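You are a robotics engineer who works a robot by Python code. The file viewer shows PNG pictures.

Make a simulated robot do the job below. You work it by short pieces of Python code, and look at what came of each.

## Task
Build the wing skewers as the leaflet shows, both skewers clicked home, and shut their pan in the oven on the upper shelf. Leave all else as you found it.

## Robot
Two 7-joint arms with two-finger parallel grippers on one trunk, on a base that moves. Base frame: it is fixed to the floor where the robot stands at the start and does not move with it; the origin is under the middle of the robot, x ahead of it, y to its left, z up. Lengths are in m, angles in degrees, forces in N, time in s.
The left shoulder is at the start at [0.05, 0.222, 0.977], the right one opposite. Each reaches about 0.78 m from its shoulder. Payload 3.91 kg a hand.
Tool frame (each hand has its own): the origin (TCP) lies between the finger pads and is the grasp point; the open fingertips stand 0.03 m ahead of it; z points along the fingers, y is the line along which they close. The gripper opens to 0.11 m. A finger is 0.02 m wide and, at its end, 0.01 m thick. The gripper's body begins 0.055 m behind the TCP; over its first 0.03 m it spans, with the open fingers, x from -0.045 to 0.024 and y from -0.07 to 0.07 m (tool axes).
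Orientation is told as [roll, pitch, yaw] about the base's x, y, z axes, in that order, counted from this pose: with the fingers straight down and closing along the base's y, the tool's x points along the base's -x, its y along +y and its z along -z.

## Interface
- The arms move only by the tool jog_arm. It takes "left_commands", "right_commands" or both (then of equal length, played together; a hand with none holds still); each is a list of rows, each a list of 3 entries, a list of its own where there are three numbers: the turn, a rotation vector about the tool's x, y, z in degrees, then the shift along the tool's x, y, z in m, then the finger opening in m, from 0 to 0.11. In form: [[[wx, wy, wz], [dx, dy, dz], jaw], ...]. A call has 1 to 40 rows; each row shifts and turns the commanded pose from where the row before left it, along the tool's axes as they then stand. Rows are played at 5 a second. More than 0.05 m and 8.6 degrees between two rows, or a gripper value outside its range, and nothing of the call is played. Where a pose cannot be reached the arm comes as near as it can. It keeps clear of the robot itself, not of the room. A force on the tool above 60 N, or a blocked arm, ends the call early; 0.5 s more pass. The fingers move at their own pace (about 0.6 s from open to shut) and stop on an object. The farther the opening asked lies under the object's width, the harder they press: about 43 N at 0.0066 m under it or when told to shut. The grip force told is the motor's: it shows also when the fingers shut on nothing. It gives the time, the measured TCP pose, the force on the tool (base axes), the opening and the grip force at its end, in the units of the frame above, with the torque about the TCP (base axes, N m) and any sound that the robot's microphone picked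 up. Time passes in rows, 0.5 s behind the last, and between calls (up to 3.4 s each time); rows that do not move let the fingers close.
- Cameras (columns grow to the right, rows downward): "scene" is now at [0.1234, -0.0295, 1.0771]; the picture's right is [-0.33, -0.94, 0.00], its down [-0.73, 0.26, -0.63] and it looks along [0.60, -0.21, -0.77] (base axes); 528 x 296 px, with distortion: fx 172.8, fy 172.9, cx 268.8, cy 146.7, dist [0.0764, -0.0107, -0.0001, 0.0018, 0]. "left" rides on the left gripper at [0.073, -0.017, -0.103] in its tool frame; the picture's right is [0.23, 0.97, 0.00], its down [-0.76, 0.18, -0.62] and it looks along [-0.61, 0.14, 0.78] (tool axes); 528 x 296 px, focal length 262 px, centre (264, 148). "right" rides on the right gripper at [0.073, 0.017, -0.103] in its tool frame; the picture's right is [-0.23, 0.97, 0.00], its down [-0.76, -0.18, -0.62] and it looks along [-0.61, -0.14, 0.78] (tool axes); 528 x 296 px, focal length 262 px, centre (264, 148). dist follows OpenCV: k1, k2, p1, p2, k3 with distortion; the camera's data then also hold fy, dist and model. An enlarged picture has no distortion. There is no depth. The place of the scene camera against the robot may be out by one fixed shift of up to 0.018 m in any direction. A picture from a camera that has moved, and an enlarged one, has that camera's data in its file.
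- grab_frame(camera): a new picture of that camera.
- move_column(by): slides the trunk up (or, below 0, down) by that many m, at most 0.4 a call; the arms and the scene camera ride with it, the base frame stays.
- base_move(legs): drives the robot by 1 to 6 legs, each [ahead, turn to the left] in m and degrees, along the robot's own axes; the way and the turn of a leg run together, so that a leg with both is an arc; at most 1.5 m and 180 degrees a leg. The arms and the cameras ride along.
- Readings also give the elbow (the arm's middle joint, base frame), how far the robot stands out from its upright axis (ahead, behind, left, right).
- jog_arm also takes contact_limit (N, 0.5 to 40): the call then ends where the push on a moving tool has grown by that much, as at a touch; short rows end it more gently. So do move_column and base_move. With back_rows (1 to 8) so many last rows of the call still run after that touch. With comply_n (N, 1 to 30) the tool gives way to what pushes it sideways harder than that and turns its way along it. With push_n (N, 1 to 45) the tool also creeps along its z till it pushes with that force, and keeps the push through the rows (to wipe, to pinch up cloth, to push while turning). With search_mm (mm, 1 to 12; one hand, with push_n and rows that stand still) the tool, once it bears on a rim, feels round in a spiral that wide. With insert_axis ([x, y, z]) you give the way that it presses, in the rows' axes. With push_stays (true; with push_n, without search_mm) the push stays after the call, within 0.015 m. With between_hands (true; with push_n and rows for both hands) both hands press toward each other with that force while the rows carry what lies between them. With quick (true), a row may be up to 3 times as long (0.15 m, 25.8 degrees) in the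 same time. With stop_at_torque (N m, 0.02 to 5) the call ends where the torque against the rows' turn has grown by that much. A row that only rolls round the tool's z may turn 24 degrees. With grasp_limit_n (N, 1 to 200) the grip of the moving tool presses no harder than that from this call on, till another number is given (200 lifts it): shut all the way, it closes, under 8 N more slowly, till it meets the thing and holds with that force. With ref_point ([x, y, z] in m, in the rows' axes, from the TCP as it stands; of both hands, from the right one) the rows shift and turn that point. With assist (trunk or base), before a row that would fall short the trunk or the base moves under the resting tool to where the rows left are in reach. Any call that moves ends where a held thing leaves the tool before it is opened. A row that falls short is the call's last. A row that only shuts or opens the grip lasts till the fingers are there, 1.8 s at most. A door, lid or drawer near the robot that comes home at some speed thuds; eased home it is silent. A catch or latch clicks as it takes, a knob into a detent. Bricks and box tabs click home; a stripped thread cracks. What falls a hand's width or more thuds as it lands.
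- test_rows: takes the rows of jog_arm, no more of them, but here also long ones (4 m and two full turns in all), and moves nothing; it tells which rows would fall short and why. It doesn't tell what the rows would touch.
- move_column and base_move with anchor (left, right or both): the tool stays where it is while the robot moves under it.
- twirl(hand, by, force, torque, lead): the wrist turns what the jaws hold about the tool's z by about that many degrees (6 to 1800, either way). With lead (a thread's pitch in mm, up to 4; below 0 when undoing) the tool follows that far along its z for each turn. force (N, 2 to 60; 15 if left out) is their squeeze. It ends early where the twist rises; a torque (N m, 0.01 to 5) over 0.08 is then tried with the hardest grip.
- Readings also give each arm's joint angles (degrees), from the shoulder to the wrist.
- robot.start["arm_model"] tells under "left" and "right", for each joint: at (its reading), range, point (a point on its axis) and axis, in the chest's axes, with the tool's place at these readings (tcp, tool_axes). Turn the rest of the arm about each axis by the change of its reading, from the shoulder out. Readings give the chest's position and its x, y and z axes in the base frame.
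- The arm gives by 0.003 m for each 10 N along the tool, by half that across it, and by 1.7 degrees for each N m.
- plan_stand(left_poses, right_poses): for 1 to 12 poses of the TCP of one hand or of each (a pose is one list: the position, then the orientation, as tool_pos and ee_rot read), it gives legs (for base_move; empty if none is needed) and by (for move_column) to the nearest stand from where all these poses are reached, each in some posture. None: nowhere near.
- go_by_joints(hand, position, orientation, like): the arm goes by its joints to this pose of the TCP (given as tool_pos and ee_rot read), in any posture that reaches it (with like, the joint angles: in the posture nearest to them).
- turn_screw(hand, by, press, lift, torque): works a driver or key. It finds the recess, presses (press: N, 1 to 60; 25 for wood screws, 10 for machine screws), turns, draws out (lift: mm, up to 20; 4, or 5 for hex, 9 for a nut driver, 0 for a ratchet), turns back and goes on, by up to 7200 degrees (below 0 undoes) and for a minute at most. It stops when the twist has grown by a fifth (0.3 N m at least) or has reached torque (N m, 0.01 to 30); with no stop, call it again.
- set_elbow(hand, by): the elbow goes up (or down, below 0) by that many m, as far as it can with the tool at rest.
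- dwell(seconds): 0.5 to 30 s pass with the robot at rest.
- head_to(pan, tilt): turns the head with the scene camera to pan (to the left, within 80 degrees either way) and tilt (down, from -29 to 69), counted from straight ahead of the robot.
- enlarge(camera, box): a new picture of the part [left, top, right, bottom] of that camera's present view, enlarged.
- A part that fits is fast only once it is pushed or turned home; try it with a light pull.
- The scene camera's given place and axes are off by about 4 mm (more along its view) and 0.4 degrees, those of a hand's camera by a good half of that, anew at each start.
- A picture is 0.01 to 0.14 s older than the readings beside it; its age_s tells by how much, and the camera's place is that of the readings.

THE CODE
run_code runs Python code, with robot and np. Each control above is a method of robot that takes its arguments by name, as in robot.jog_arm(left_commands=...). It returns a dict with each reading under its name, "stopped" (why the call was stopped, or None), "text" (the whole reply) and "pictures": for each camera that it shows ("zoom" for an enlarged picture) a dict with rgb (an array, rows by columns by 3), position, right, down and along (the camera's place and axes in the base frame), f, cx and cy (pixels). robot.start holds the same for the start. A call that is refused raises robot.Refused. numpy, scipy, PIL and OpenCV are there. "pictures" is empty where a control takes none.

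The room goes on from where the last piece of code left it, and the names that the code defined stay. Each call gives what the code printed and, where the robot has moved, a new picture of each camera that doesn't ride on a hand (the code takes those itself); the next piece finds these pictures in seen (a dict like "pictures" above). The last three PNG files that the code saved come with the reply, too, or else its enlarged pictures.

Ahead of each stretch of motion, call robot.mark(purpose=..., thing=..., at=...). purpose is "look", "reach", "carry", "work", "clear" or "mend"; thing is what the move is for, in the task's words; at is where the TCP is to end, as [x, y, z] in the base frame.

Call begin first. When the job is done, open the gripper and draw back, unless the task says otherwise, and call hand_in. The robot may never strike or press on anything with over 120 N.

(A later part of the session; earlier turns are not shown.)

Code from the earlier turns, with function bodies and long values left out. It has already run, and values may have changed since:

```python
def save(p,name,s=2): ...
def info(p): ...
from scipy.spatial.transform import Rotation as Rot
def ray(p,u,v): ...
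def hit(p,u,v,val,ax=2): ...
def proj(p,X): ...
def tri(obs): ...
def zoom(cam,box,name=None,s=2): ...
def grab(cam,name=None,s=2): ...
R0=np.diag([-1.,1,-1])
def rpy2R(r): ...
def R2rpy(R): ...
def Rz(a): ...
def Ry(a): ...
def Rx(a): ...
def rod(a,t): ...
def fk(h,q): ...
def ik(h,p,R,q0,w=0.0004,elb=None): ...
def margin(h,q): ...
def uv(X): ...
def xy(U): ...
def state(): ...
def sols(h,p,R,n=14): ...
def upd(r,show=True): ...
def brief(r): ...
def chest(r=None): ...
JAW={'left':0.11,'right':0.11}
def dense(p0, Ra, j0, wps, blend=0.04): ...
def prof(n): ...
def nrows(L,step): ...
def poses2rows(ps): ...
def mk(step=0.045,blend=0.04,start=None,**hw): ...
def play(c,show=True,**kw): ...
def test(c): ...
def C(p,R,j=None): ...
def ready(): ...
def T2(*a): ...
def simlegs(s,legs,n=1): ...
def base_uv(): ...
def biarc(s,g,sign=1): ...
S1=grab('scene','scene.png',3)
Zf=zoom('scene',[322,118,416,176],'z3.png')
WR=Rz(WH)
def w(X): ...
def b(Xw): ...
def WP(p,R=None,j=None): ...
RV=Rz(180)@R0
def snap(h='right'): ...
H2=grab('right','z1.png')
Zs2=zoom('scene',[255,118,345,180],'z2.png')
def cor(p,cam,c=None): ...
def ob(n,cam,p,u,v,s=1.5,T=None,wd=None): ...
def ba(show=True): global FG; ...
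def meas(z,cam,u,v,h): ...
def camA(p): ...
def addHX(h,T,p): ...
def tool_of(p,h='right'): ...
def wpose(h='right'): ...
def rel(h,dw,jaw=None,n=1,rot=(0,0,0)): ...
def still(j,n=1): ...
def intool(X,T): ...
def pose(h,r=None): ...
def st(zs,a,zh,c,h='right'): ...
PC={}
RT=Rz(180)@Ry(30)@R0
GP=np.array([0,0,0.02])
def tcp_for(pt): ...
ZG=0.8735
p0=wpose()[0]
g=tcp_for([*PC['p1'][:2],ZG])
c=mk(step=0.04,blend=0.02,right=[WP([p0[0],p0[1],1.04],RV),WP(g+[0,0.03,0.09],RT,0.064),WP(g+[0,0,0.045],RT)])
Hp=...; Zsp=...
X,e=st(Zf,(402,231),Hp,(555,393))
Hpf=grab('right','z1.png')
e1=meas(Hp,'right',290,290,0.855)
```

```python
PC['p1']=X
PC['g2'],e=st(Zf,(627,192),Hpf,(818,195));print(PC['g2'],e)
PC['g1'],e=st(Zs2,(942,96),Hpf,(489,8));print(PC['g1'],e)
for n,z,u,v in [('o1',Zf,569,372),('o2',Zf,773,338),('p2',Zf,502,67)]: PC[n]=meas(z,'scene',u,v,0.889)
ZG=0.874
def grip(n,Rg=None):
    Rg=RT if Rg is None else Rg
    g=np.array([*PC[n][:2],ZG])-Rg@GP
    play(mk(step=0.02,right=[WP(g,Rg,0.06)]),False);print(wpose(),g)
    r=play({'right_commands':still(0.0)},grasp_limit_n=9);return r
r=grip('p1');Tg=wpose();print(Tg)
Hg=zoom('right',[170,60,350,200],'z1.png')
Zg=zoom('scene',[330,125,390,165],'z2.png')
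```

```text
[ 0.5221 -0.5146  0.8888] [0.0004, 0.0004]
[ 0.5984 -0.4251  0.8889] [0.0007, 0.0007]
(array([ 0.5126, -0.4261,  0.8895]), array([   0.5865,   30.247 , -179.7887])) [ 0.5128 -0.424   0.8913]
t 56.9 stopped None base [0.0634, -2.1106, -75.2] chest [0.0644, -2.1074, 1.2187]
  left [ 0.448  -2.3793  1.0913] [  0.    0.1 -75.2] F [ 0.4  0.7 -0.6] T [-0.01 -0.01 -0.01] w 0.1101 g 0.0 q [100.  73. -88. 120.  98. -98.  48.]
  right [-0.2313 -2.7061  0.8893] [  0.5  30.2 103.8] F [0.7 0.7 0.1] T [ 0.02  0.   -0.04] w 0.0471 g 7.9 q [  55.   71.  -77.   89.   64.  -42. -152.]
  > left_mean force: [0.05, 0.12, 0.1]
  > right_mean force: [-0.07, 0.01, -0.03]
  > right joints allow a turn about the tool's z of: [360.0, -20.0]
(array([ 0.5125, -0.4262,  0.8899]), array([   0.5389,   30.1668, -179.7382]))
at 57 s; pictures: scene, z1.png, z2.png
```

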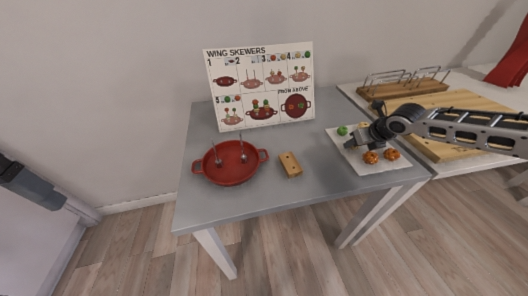

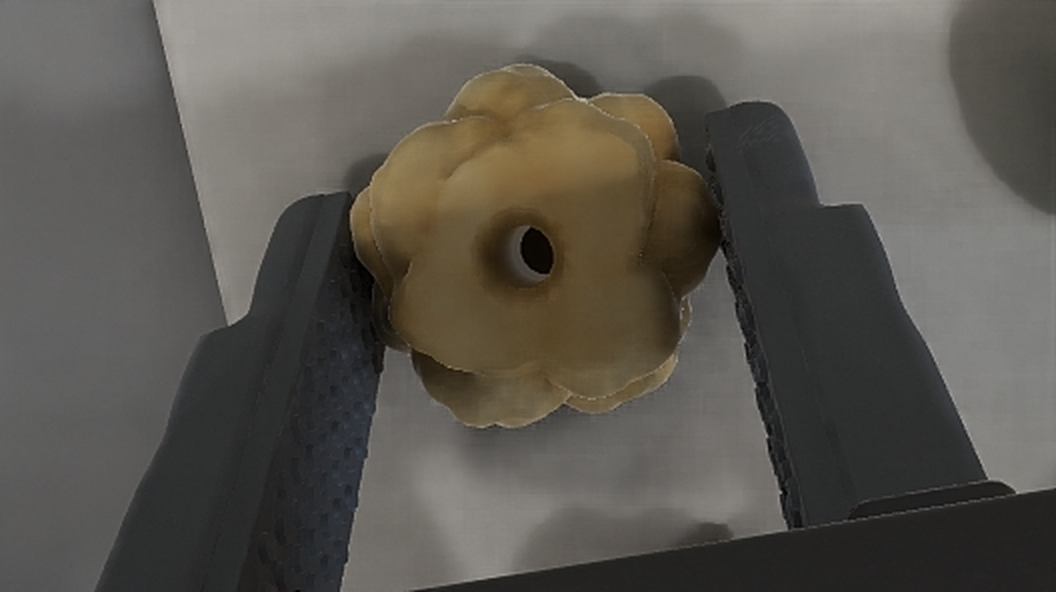

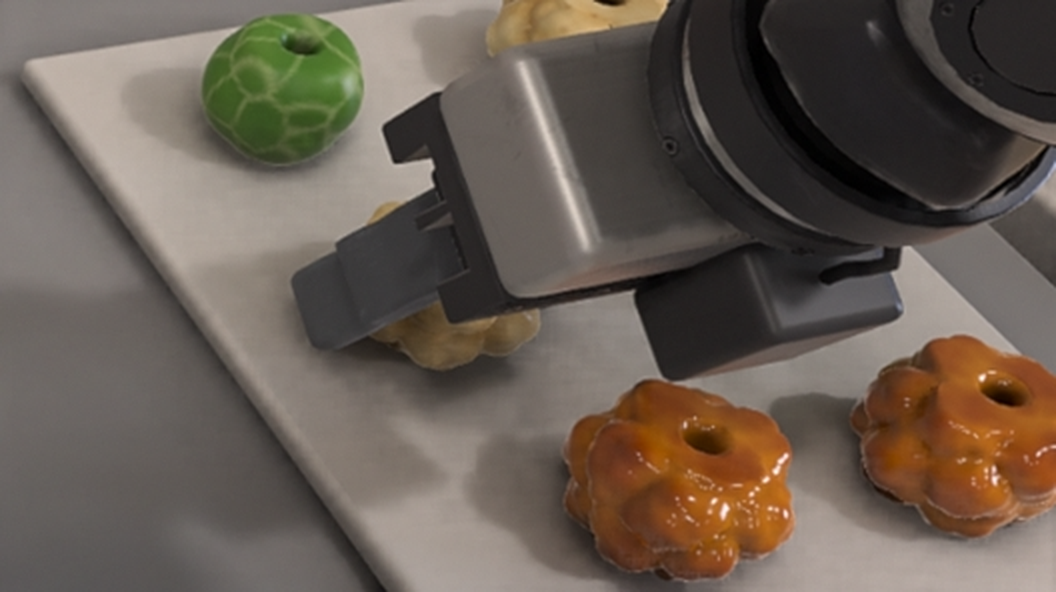

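```python
top=meas(Hg,'right',516,255,0.889);bot=meas(Hg,'right',552,248,0.856);print(top,bot)
Tc=tool_of(Hg);hb=intool(bot,Tc);print(hb)
TIP={'L':np.array([0.5518,0.0551,0.982]),'R':np.array([0.5505,-0.0287,0.982])}
def carry(side,hb,name):
    g=TIP[side]+[0,0,0.007]-RT@hb;p0=wpose()[0]
    robot.mark(purpose="carry",thing=name,at=b(g).tolist())
    c=mk(step=0.04,blend=0.04,right=[WP(p0+[0,0,0.06]),WP([g[0],-0.13,g[2]+0.025],RT),WP(g+[0,0,0.02],RT),WP(g,RT)])
    if 'every row' in test(c)['text']:
        r=play(c);print(wpose(),g)
        Hc=zoom('right',[170,60,350,200],'z1.png')
        u,v=proj(cor(grab('scene'),'scene'),b(TIP[side]))[0]
        Zc=zoom('scene',[u-44,v-22,u+44,v+28],'z2.png')
        print('pred tip',proj(cor(Hc,'right'),b(TIP[side]))*2)
        return Hc,Zc
Hc,Zc=carry('L',hb,'pale piece')
```

```text
[ 0.5224 -0.4255  0.889 ] [ 0.5218 -0.4263  0.856 ]
[-0.0088 -0.      0.0347]
{'right_commands': 17} every row is in reach
t 60.8 stopped None base [0.0634, -2.1106, -75.2] chest [0.064, -2.1072, 1.2197]
  left [ 0.4479 -2.3793  1.0913] [  0.    0.1 -75.2] F [1.5 0.5 0.2] T [0.02 0.05 0.  ] w 0.1101 g 0.1 q [100.  73. -88. 120.  98. -98.  48.]
  right [ 0.2471 -2.625   1.0248] [ -0.3  30.4 103.3] F [-0.4 -0.1 -1.1] T [0.03 0.03 0.04] w 0.0471 g 7.5 q [  78.    3.  -80.   77.   47.  -87. -108.]
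  > right joints allow a turn about the tool's z of: [240.0, -70.0]
(array([0.5457, 0.0581, 1.0242]), array([ -0.2701,  30.4279, 179.7287])) [0.5421 0.0551 1.0234]
pred tip [[583.8565 265.6596]]
at 61 s; pictures: scene, z1.png, z2.png
```

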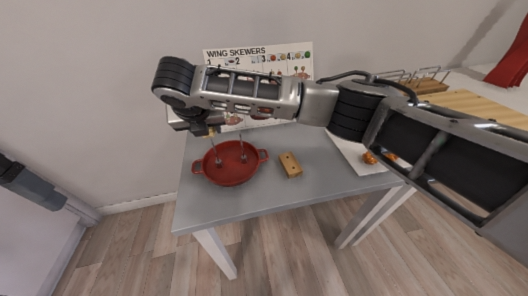

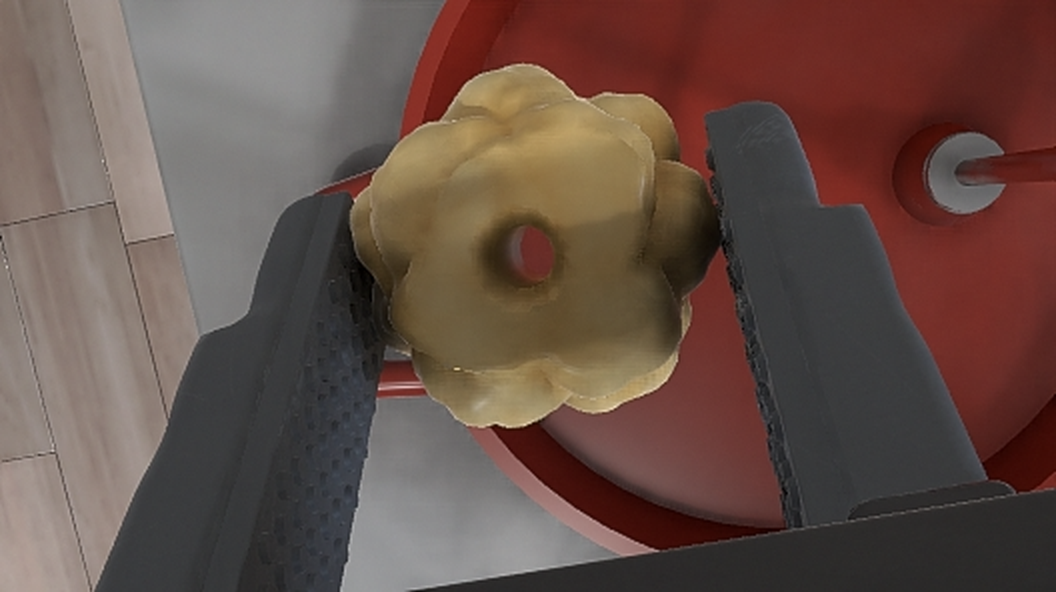

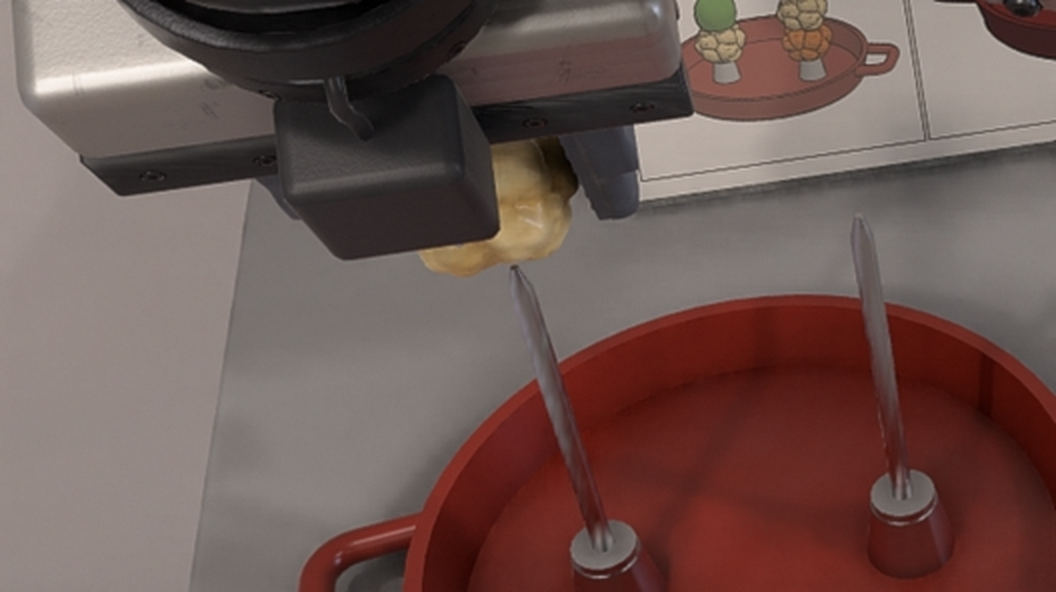

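```python
print('R collar',meas(Hc,'right',965,172,0.878))
def holepos():
    p,R=pose('right');return w(p+R@hb)
d=TIP['L']-holepos();print(d)
r=play({'right_commands':rel('right',[d[0],d[1],-0.005],n=2)});print(wpose(),holepos())
Hc2=zoom('right',[225,95,313,145],'z1.png');print('pred tip',proj(cor(Hc2,'right'),b(TIP['L']))*2)
```

```text
R collar [ 0.5525 -0.0277  0.878 ]
[-0.0039 -0.0031 -0.0078]
t 61.6 stopped None base [0.0634, -2.1106, -75.2] chest [0.064, -2.1072, 1.2197]
  left [ 0.4481 -2.3793  1.0912] [  0.    0.1 -75.2] F [ 0.2 -0.3  1.2] T [ 0.   -0.02 -0.02] w 0.1101 g 0.0 q [100.  73. -88. 120.  98. -98.  48.]
  right [ 0.2427 -2.6208  1.019 ] [ -0.3  30.3 103.4] F [ 0.7 -0.2 -1. ] T [-0.02  0.01 -0.01] w 0.0471 g 7.9 q [  77.    4.  -80.   79.   46.  -87. -107.]
  > right joints allow a turn about the tool's z of: [240.0, -70.0]
(array([0.5403, 0.0541, 1.0198]), array([ -0.2745,  30.3248, 179.8249])) [0.5502 0.0543 0.9855]
pred tip [[469.0707 244.094 ]]
at 62 s; pictures: scene, z1.png
```

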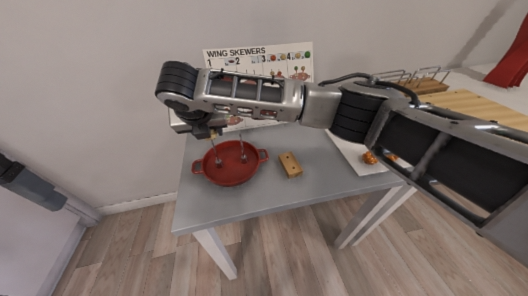

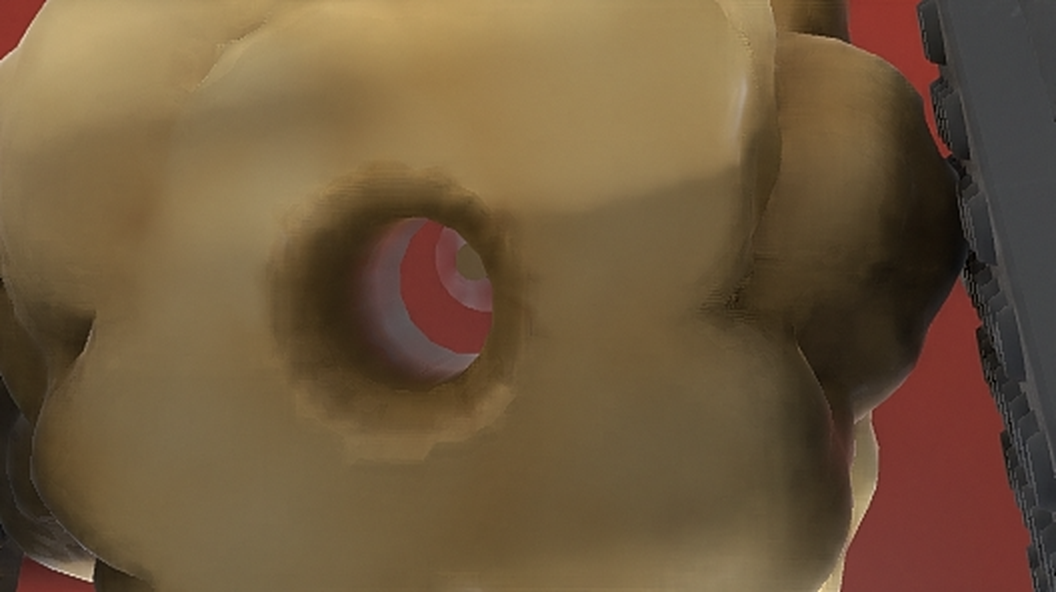

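```python
robot.mark(purpose="carry",thing="pale piece",at=b(wpose()[0]+[0,0,-0.107]).tolist())
r=play({'right_commands':rel('right',[0.001,0.0006,-0.003])+rel('right',[0,0,-0.104],n=12)},contact_limit=4);print(wpose(),holepos())
Hc3=zoom('right',[170,60,350,200],'z1.png')
Zc3=zoom('scene',[180,125,270,185],'z2.png')
```

```text
t 66.4 stopped None base [0.0634, -2.1106, -75.2] chest [0.064, -2.1072, 1.2197]
  left [ 0.448  -2.3793  1.0912] [  0.    0.1 -75.2] F [-0.5  0.3  0.7] T [0.01 0.   0.01] w 0.1101 g 0.2 q [100.  73. -88. 120.  98. -98.  48.]
  right [ 0.2434 -2.6215  0.9118] [ -0.3  30.3 103.4] F [0.5 0.2 0.3] T [0.   0.02 0.03] w 0.0471 g 8.1 q [  68.    3.  -86.   72.   39.  -76. -105.]
  > right joints allow a turn about the tool's z of: [260.0, -80.0]
(array([0.5413, 0.0547, 0.9122]), array([ -0.2481,  30.3599, 179.782 ])) [0.5513 0.0549 0.8779]
at 66 s; pictures: scene, z1.png, z2.png
```

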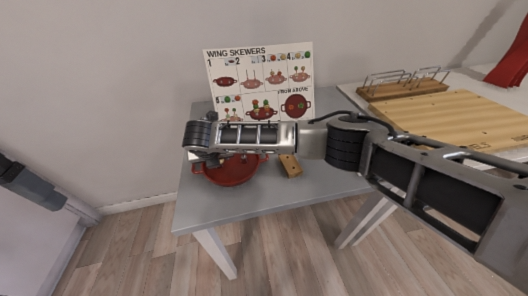

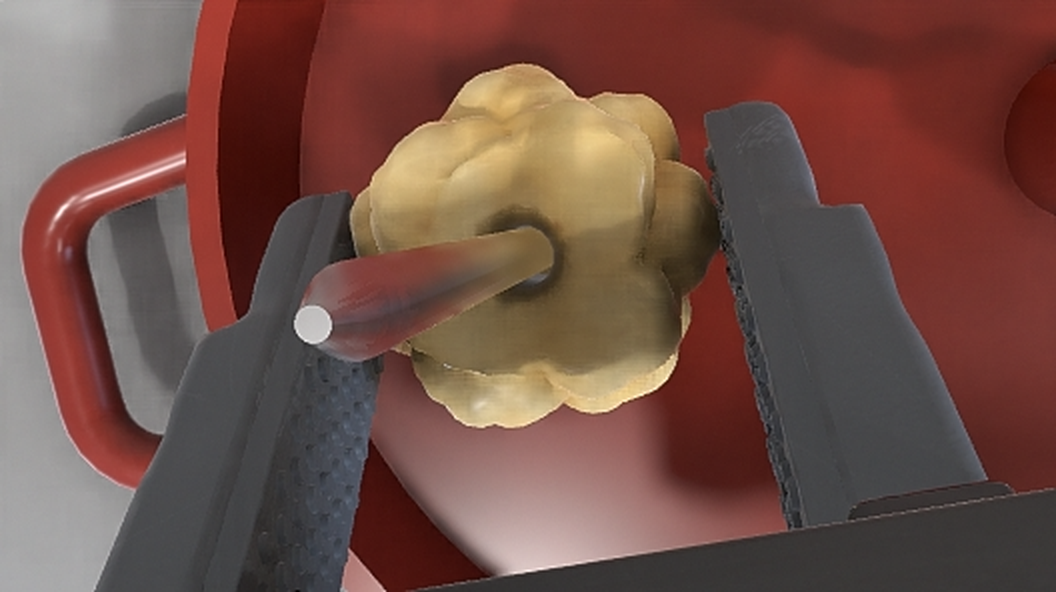

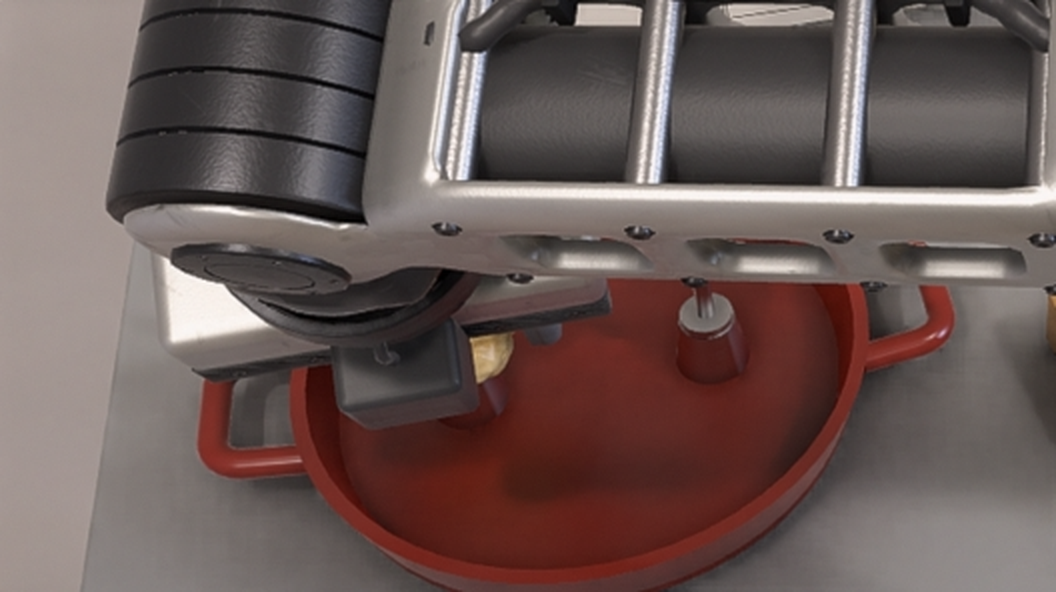

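```python
CMD={}
def adv(T,rows):
    p,R=T
    for wv,d,j in rows: p=p+R@np.array(d);R=R@Rot.from_rotvec(wv,degrees=True).as_matrix()
    return p,R
def cmd(h): return CMD.get(h) or pose(h)
def play(c,show=True,**kw):
    pre={k.split('_')[0]:cmd(k.split('_')[0]) for k in c}
    r=robot.jog_arm(**c,**kw);upd(r,show or r['stopped'] is not None)
    for k,v in c.items():
        h=k.split('_')[0];JAW[h]=v[-1][2];e=adv(pre[h],v);m=pose(h)
        if r['stopped'] or np.linalg.norm(e[0]-m[0])>0.008 or any(x in kw for x in('comply_n','push_n')): CMD[h]=m
        else: CMD[h]=(0.75*e[0]+0.25*m[0],Rot.from_matrix([e[1],m[1]]).mean([0.75,0.25]).as_matrix())
    return r
_mk=mk
def mk(step=0.045,blend=0.04,start=None,**hw): return _mk(step,blend,start or {h:cmd(h) for h in hw},**hw)
def release_and_hover(prev,n,name,yaw=0,op=0.064):
    global Rg
    p0=wpose()[0];Rg=Rz(yaw)@RT
    robot.mark(purpose="clear",thing=prev,at=b(p0+[-0.055,0,0.055]).tolist())
    play({'right_commands':still(0.062)},False)
    g=np.array([*PC[n][:2],ZG])-Rg@GP
    robot.mark(purpose="reach",thing=name,at=b(g).tolist())
    c=mk(step=0.04,blend=0.02,right=[WP(p0+[-0.06,0,0.055],RT),WP(g+[0,0.03,0.075],Rg,op),WP(g+[0,0,0.04],Rg)])
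    if 'every row' in test(c)['text']:
        r=play(c);print(wpose(),g)
        Hp=zoom('right',[170,45,350,185],'z1.png')
        Zsp=zoom('scene',[185,118,275,180],'z2.png')
        print(proj(cor(Hp,'right'),b(PC[n]))*2);return Hp,Zsp
Hp,Zsp=release_and_hover('pale piece','o1','orange piece',yaw=-8)
```

```text
{'right_commands': 17} every row is in reach
t 70.8 stopped None base [0.0634, -2.1106, -75.2] chest [0.0639, -2.1071, 1.2197]
  left [ 0.448  -2.3793  1.0913] [  0.    0.1 -75.2] F [-0.3  0.  -0.6] T [ 0.03  0.   -0.03] w 0.1101 g 0.1 q [100.  73. -88. 120.  98. -98.  48.]
  right [-0.26   -2.6358  0.9329] [ 0.2 29.6 95.7] F [ 0.6  0.6 -0.3] T [-0.01  0.01  0.02] w 0.065 g 0.1 q [  57.   87.  -80.  108.   59.  -46. -136.]
  > right joints allow a turn about the tool's z of: [300.0, -30.0]
(array([ 0.4375, -0.438 ,  0.9334]), array([  0.2415,  29.5919, 172.1992])) [ 0.4402 -0.4365  0.8913]
[[541.382  288.9255]]
at 71 s; pictures: scene, z1.png, z2.png
```

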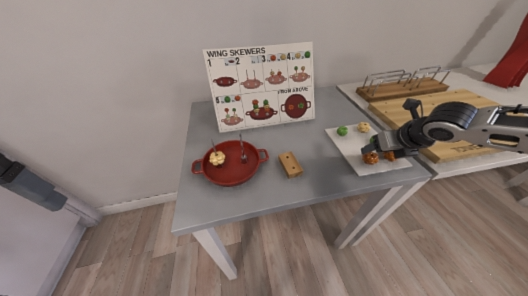

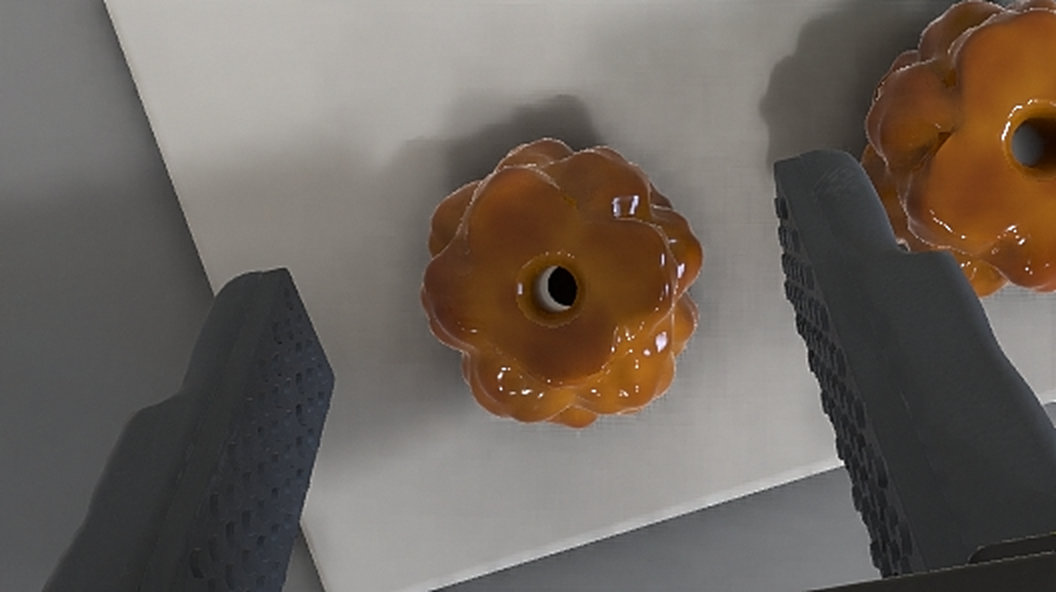

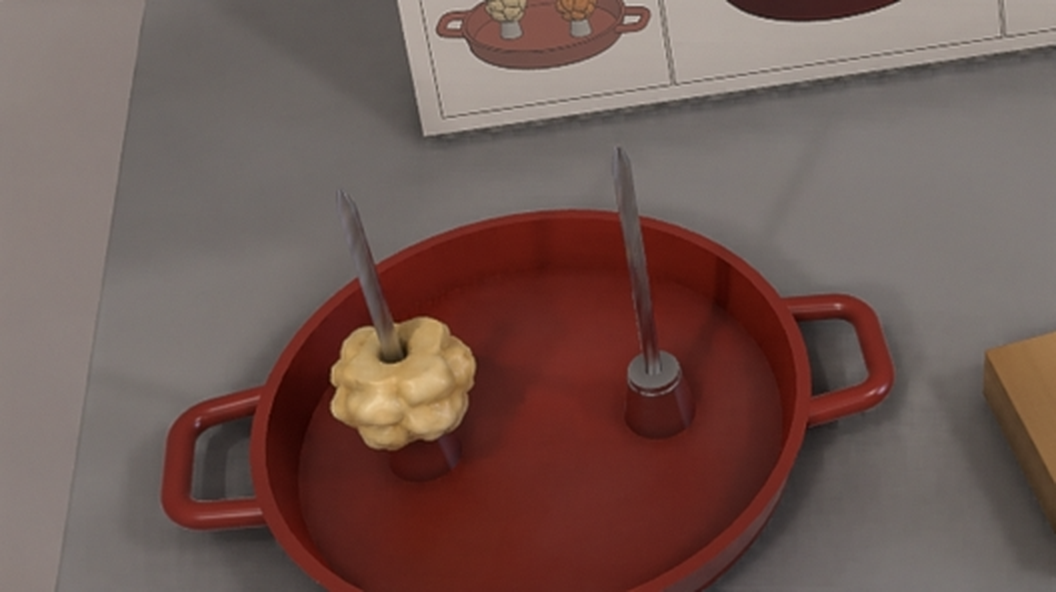

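```python
def pick_carry(n,u,v,side,name):
    global Hg,Tc,hb
    PC[n]=meas(Hp,'right',u,v,0.889);print(PC[n])
    r=grip(n,Rg)
    Hg=zoom('right',[225,95,313,145],'z3.png');Tc=tool_of(Hg)
    hb=intool([*PC[n][:2],0.856],pose('right'));hb[1]=0;print('hb',hb)
    if not 0.03<r['right_width']<0.052: return None,None
    g=TIP[side]+[0,0,0.005]-RT@hb;p0=wpose()[0]
    robot.mark(purpose="carry",thing=name,at=b(g).tolist())
    c=mk(step=0.04,blend=0.04,right=[WP(p0+[0,0,0.07]),WP([g[0],-0.13,g[2]+0.025],RT),WP(g+[0,0,0.02],RT),WP(g,RT)])
    if 'every row' in test(c)['text']:
        r=play(c);print(wpose(),g,holepos())
        Hc=zoom('right',[225,95,313,145],'z1.png')
        u,v=proj(cor(grab('scene'),'scene'),b(TIP[side]))[0]
        Zc=zoom('scene',[u-44,v-22,u+44,v+28],'z2.png')
        print('pred tip',proj(cor(Hc,'right'),b(TIP[side]))*2)
        return Hc,Zc
Hc,Zc=pick_carry('o1',550,289,'R','orange piece')
```

```text
[ 0.4496 -0.4391  0.889 ]
(array([ 0.4394, -0.4369,  0.893 ]), array([  0.2706,  29.6484, 172.1875])) [ 0.4397 -0.4377  0.8913]
t 73.4 stopped None base [0.0634, -2.1106, -75.2] chest [0.064, -2.1071, 1.2197]
  left [ 0.448  -2.3793  1.0913] [  0.    0.1 -75.2] F [-1.1  0.8 -0.5] T [0.01 0.01 0.  ] w 0.1101 g 0.1 q [100.  73. -88. 120.  98. -98.  48.]
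  right [-0.2588 -2.6372  0.8926] [ 0.2 29.6 95.7] F [-0.8  1.1  0.5] T [ 0.02 -0.01 -0.02] w 0.0448 g 8.2 q [  53.   83.  -82.  104.   54.  -41. -132.]
  > left_mean force: [-0.09, 0.06, -0.01]
  > right_mean force: [-0.12, 0.01, -0.06]
  > right joints allow a turn about the tool's z of: [300.0, -40.0]
hb [-0.0092  0.      0.0374]
{'right_commands': 15} every row is in reach
t 76.9 stopped None base [0.0634, -2.1106, -75.2] chest [0.0644, -2.1068, 1.2186]
  left [ 0.4479 -2.3792  1.0912] [  0.    0.1 -75.2] F [-0.3  0.1  0.3] T [-0.02 -0.03  0.  ] w 0.1101 g 0.0 q [100.  73. -88. 120.  98. -98.  48.]
  right [ 0.1611 -2.6406  1.0249] [  0.   30.3 103.4] F [ 0.3  0.  -0.1] T [0.01 0.02 0.04] w 0.0448 g 7.7 q [  79.   20.  -82.   92.   51.  -86. -108.]
  > right joints allow a turn about the tool's z of: [310.0, -70.0]
(array([ 0.5407, -0.029 ,  1.025 ]), array([  0.0497,  30.2789, 179.9489])) [ 0.5397 -0.0287  1.024 ] [ 0.5517 -0.0291  0.988 ]
pred tip [[507.2858 270.6749]]
at 77 s; pictures: scene, z3.png, z1.png, z2.png
```

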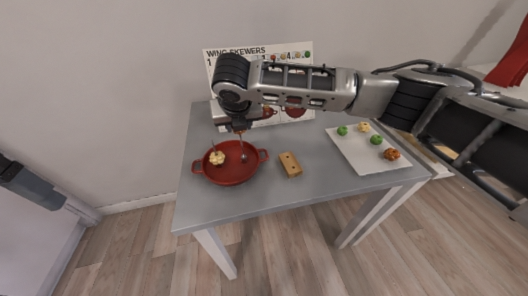

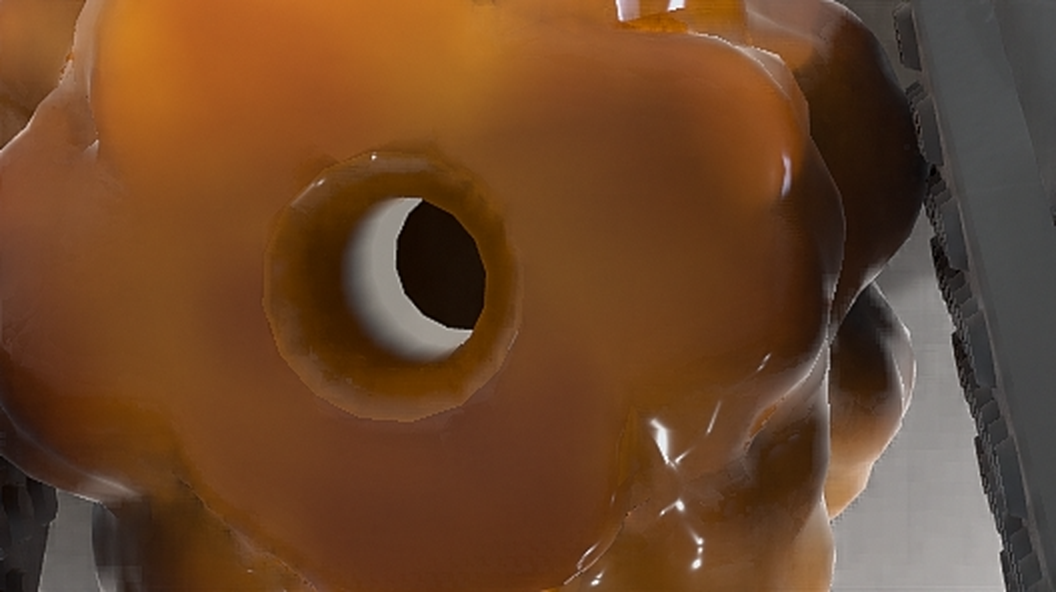

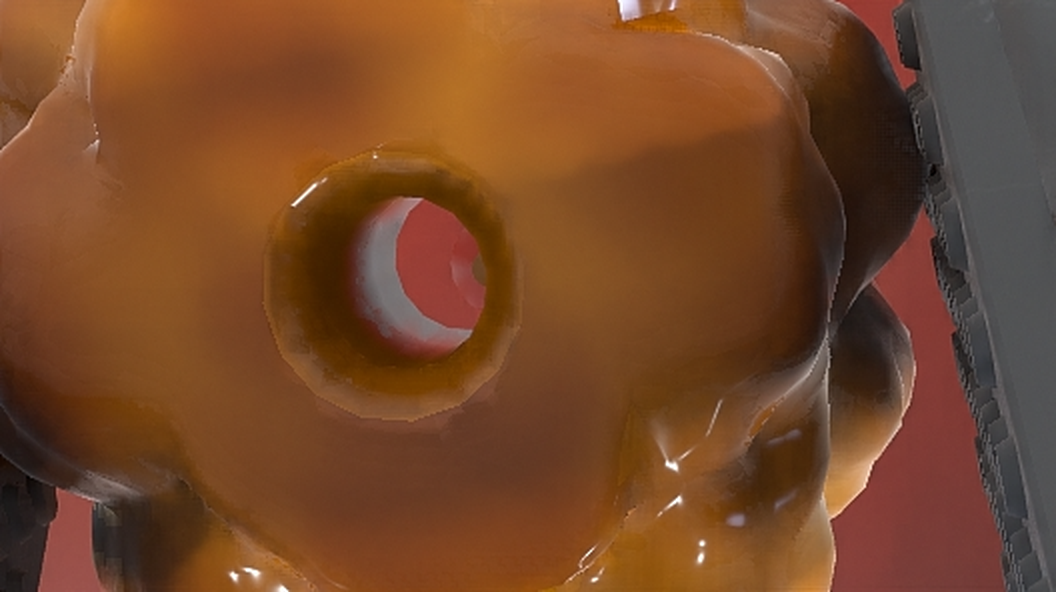

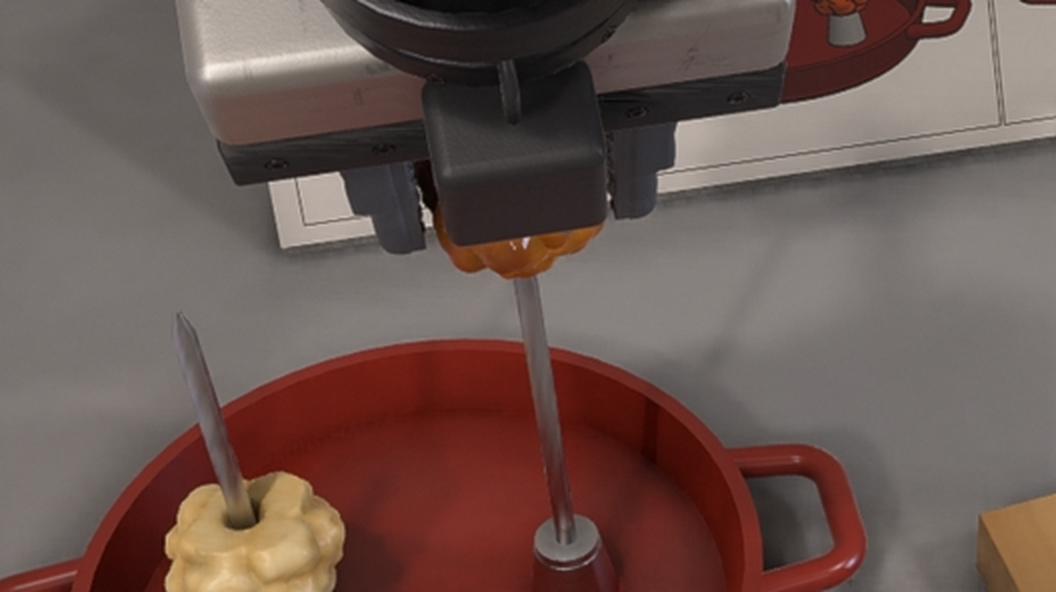

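```python
def thread(tip,hole,zend,name):
    hp=holepos();d=meas(Hc,'right',*tip,0.982)-meas(Hc,'right',*hole,hp[2]);print('d',d)
    dz=zend-hp[2]
    robot.mark(purpose="carry",thing=name,at=b(wpose()[0]+[d[0],d[1],dz]).tolist())
    r=play({'right_commands':rel('right',[d[0],d[1],-0.003])+rel('right',[0,0,dz+0.003],n=max(3,int(-dz/0.009)))},contact_limit=4);print(wpose(),holepos())
    zoom('right',[170,60,350,200],'z3.png')
    return abs(holepos()[2]-zend)<0.004
if thread((490,270),(471,256),0.878,'orange piece'):
    Hp,Zsp=release_and_hover('orange piece','g1','green piece',yaw=-8,op=0.06)
```

```text
d [-0.001  -0.0002 -0.006 ]
t 81.7 stopped None base [0.0634, -2.1107, -75.2] chest [0.0645, -2.1071, 1.2186]
  left [ 0.448  -2.3795  1.0912] [  0.    0.1 -75.2] F [-0.7  0.1  0. ] T [ 0.   -0.03  0.02] w 0.1101 g 0.1 q [100.  73. -88. 120.  98. -98.  48.]
  right [ 0.1601 -2.6388  0.9132] [  0.   30.4 103.4] F [-0.3 -2.2  0.6] T [-0.02  0.01 -0.01] w 0.0448 g 7.8 q [  69.   19.  -88.   86.   41.  -75. -105.]
  > right joints allow a turn about the tool's z of: [270.0, -90.0]
(array([ 0.5387, -0.0296,  0.914 ]), array([ -0.0225,  30.3558, 179.9137])) [ 0.5498 -0.0296  0.877 ]
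{'right_commands': 15} every row is in reach
t 85.8 stopped None base [0.0634, -2.1106, -75.2] chest [0.0645, -2.1068, 1.2183]
  left [ 0.448  -2.3793  1.0913] [  0.    0.1 -75.2] F [ 0.7 -0.3  0.4] T [ 0.01 -0.03  0.04] w 0.1101 g 0.0 q [100.  73. -88. 120.  98. -98.  48.]
  right [-0.2108 -2.7779  0.9296] [ 0.1 30.2 95.6] F [0.5 0.3 0.6] T [ 0.    0.01 -0.02] w 0.0618 g 0.0 q [  68.   60.  -81.   73.   68.  -50. -150.]
  > right joints allow a turn about the tool's z of: [360.0, -20.0]
(array([ 0.5876, -0.4233,  0.9303]), array([  0.0553,  30.143 , 172.0436])) [ 0.5885 -0.4237  0.8913]
[[556.3674 301.2499]]
at 86 s; pictures: scene, z3.png, z1.png, z2.png
```

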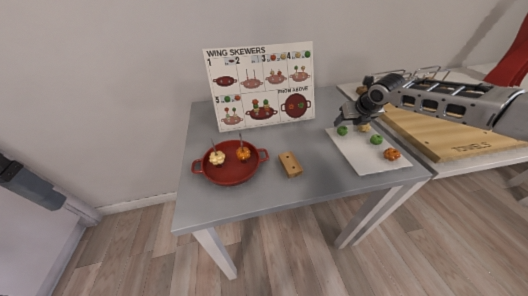

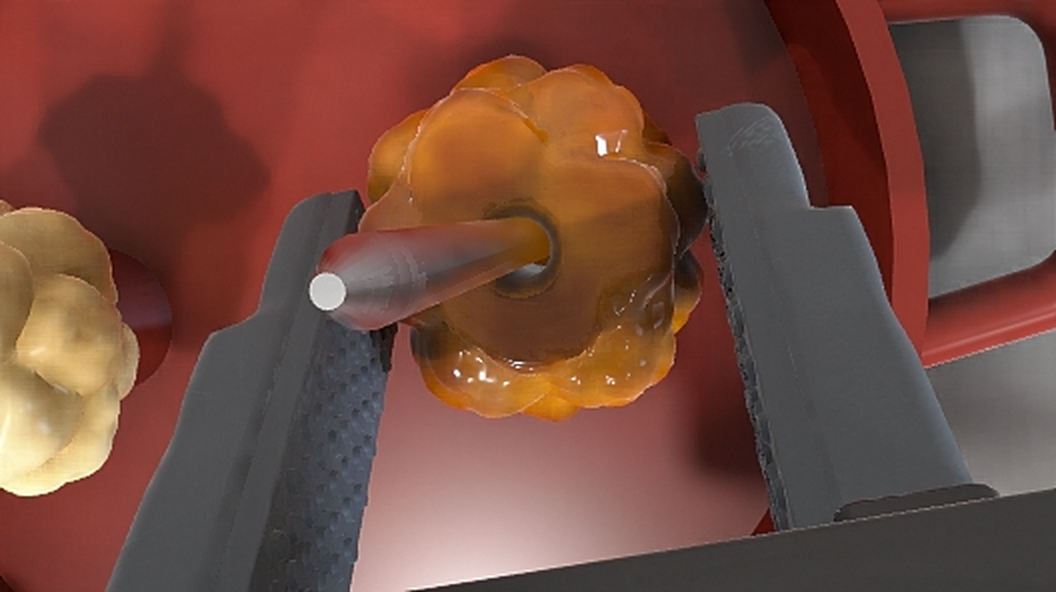

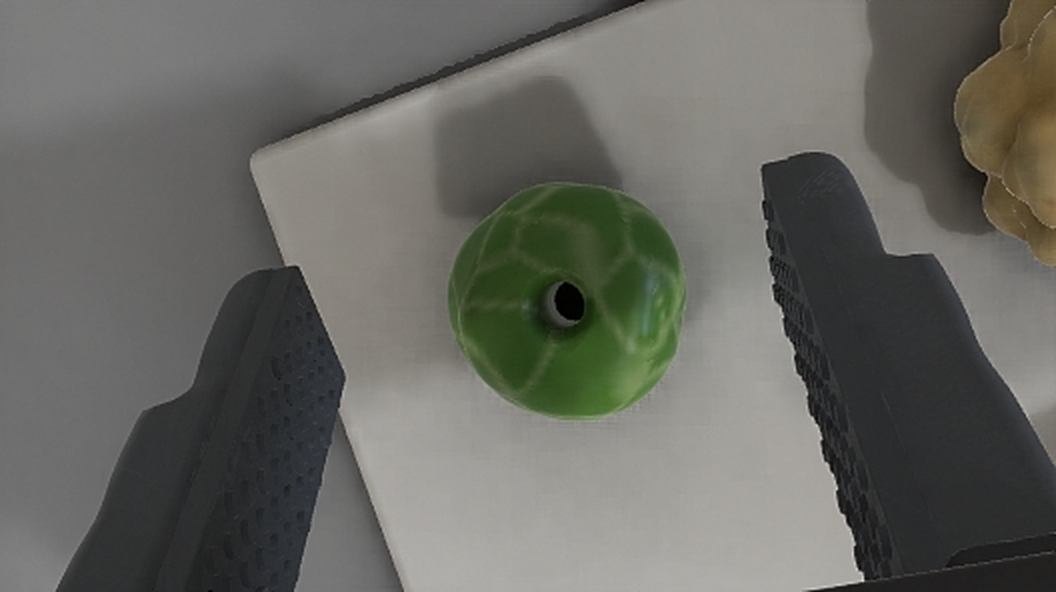

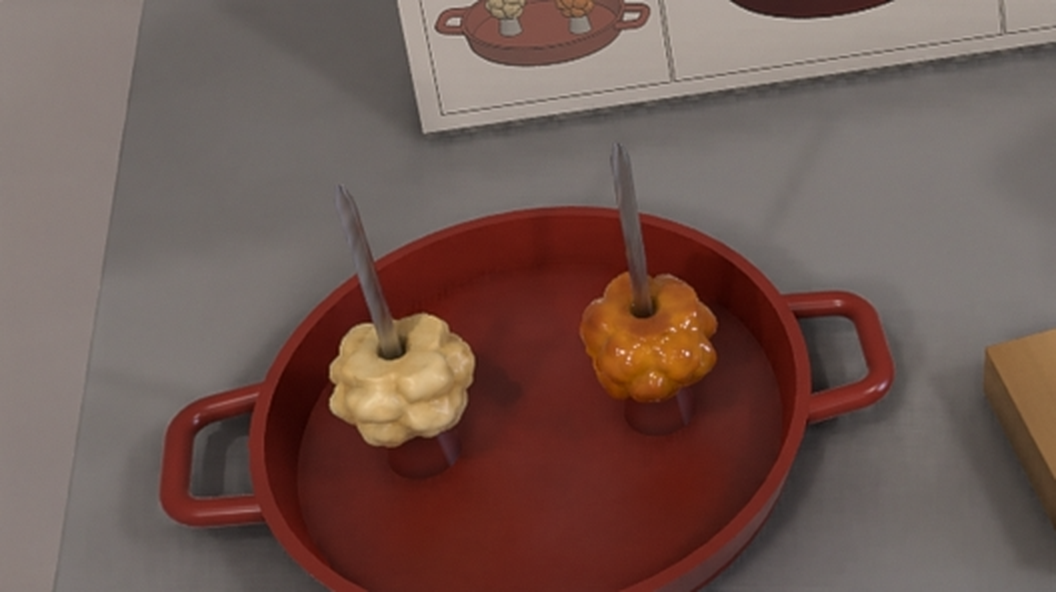

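```python
def zon(z,u,v,side):
    o,d=ray(cor(z,'scene'),u/2,v/2);o=w(o);d=WR.T@d;t=((TIP[side][:2]-o[:2])@d[:2])/(d[:2]@d[:2]);return o+t*d
print(zon(Zsp,392,349,'L'),zon(Zsp,644,308,'R'),zon(Zsp,342,186,'L'),zon(Zsp,617,144,'R'))
Hc,Zc=pick_carry('g1',557,305,'L','green piece')
```

```text
[0.5518 0.0552 0.9078] [ 0.5505 -0.0289  0.9081] [0.5519 0.0547 0.9802] [ 0.5505 -0.0284  0.9813]
[ 0.5978 -0.425   0.889 ]
(array([ 0.5879, -0.4244,  0.8906]), array([ -0.015 ,  29.9542, 172.0148])) [ 0.5879 -0.4236  0.8913]
t 88.6 stopped None base [0.0634, -2.1106, -75.2] chest [0.0645, -2.1068, 1.2183]
  left [ 0.448  -2.3793  1.0913] [  0.    0.1 -75.2] F [ 0.5 -0.5 -1. ] T [0.02 0.   0.03] w 0.1101 g 0.0 q [100.  73. -88. 120.  98. -98.  48.]
  right [-0.2117 -2.7787  0.8909] [ 0.1 30.1 95.5] F [-0.3  1.4  0.2] T [ 0.01 -0.01  0.  ] w 0.0374 g 8.5 q [  64.   57.  -82.   69.   67.  -46. -151.]
  > left_mean force: [-0.02, -0.11, -0.02]
  > right_mean force: [-0.22, 0.04, 0.07]
  > right joints allow a turn about the tool's z of: [360.0, -20.0]
hb [-0.0092  0.      0.0354]
{'right_commands': 17} every row is in reach
t 92.4 stopped None base [0.0634, -2.1106, -75.2] chest [0.0644, -2.1069, 1.2188]
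  left [ 0.4478 -2.3794  1.0913] [  0.    0.1 -75.2] F [ 0.1  0.1 -0.7] T [-0.05  0.   -0.02] w 0.1101 g 0.0 q [100.  73. -88. 120.  98. -98.  48.]
  right [ 0.2431 -2.6234  1.0221] [  0.   30.1 103.4] F [-0.1 -0.1 -0.2] T [ 0.01 -0.03 -0.03] w 0.0374 g 8.4 q [  81.    4.  -84.   78.   51.  -85. -105.]
  > right joints allow a turn about the tool's z of: [270.0, -70.0]
(array([0.5431, 0.055 , 1.0227]), array([  0.0102,  30.0462, 179.9192])) [0.5421 0.0551 1.0222] [0.5528 0.0549 0.9875]
pred tip [[514.3111 285.2361]]
at 92 s; pictures: scene, z3.png, z1.png, z2.png
```

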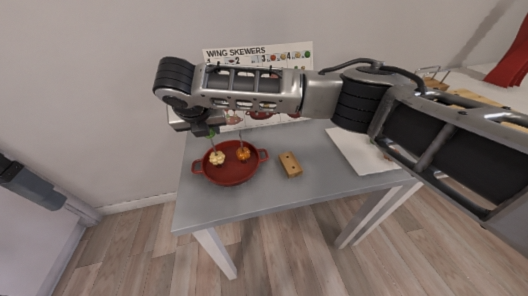

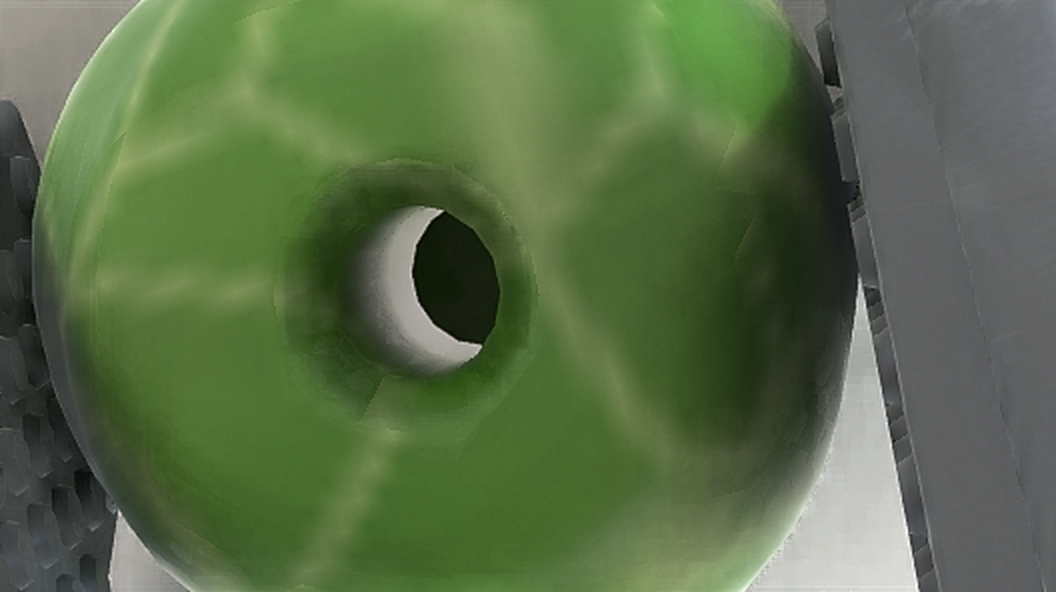

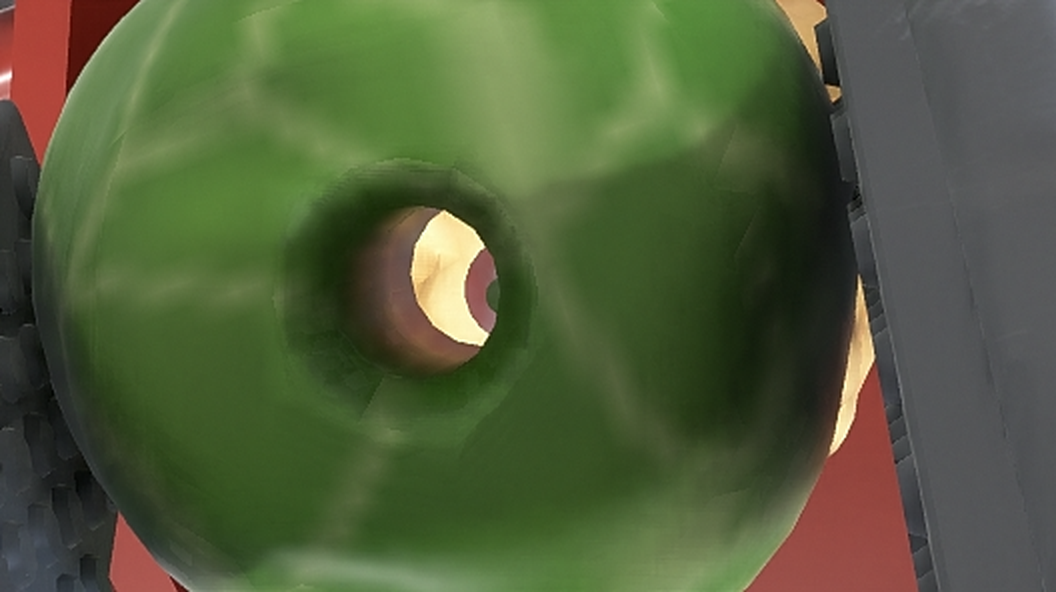

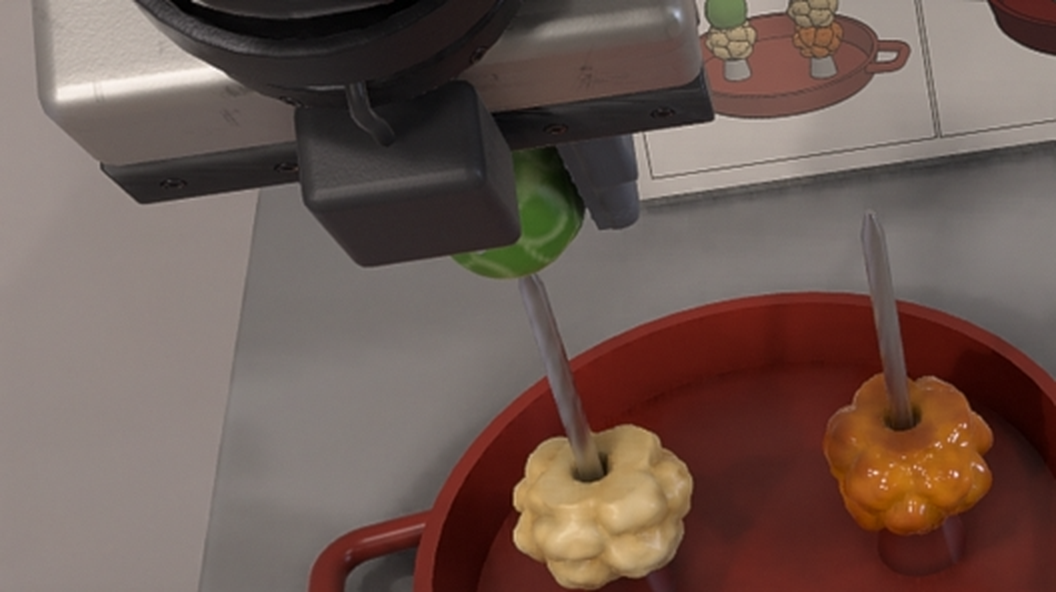

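```python
if thread((504,292),(487,271),0.909,'green piece'):
    Hp,Zsp=release_and_hover('green piece','p2','second pale piece',yaw=-22,op=0.064)
```

```text
d [-0.0014 -0.0001 -0.0055]
t 96.0 stopped None base [0.0634, -2.1106, -75.2] chest [0.0646, -2.1069, 1.2188]
  left [ 0.4481 -2.3793  1.0913] [  0.    0.1 -75.2] F [-0.7  0.   0.2] T [0.01 0.   0.  ] w 0.1101 g 0.0 q [100.  73. -88. 120.  98. -98.  48.]
  right [ 0.2435 -2.6205  0.9454] [ -0.1  30.1 103.4] F [ 0.5 -0.5 -0.2] T [-0.04 -0.05 -0.02] w 0.0374 g 8.2 q [  74.    4.  -89.   75.   45.  -78. -103.]
  > right joints allow a turn about the tool's z of: [270.0, -80.0]
(array([0.5404, 0.055 , 0.9461]), array([ -0.1309,  30.0745, 179.8766])) [0.5502 0.0551 0.9108]
{'right_commands': 19} every row is in reach
t 100.9 stopped None base [0.0634, -2.1106, -75.2] chest [0.0645, -2.1068, 1.2185]
  left [ 0.448  -2.3793  1.0913] [  0.    0.1 -75.2] F [-0.4  0.2  0.1] T [ 0.02 -0.02  0.04] w 0.1101 g 0.0 q [100.  73. -88. 120.  98. -98.  48.]
  right [-0.2974 -2.7977  0.9316] [ 0.1 29.7 81.4] F [-0.9 -0.7 -0.3] T [-0.01  0.   -0.04] w 0.0625 g 0.0 q [  70.   59.  -82.   60.   71.  -50. -150.]
  > right joints allow a turn about the tool's z of: [330.0, -20.0]
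(array([ 0.5875, -0.5122,  0.9316]), array([  0.0975,  29.6813, 157.8726])) [ 0.5878 -0.5112  0.8913]
[[551.7165 312.6395]]
at 101 s; pictures: scene, z3.png, z1.png, z2.png
```

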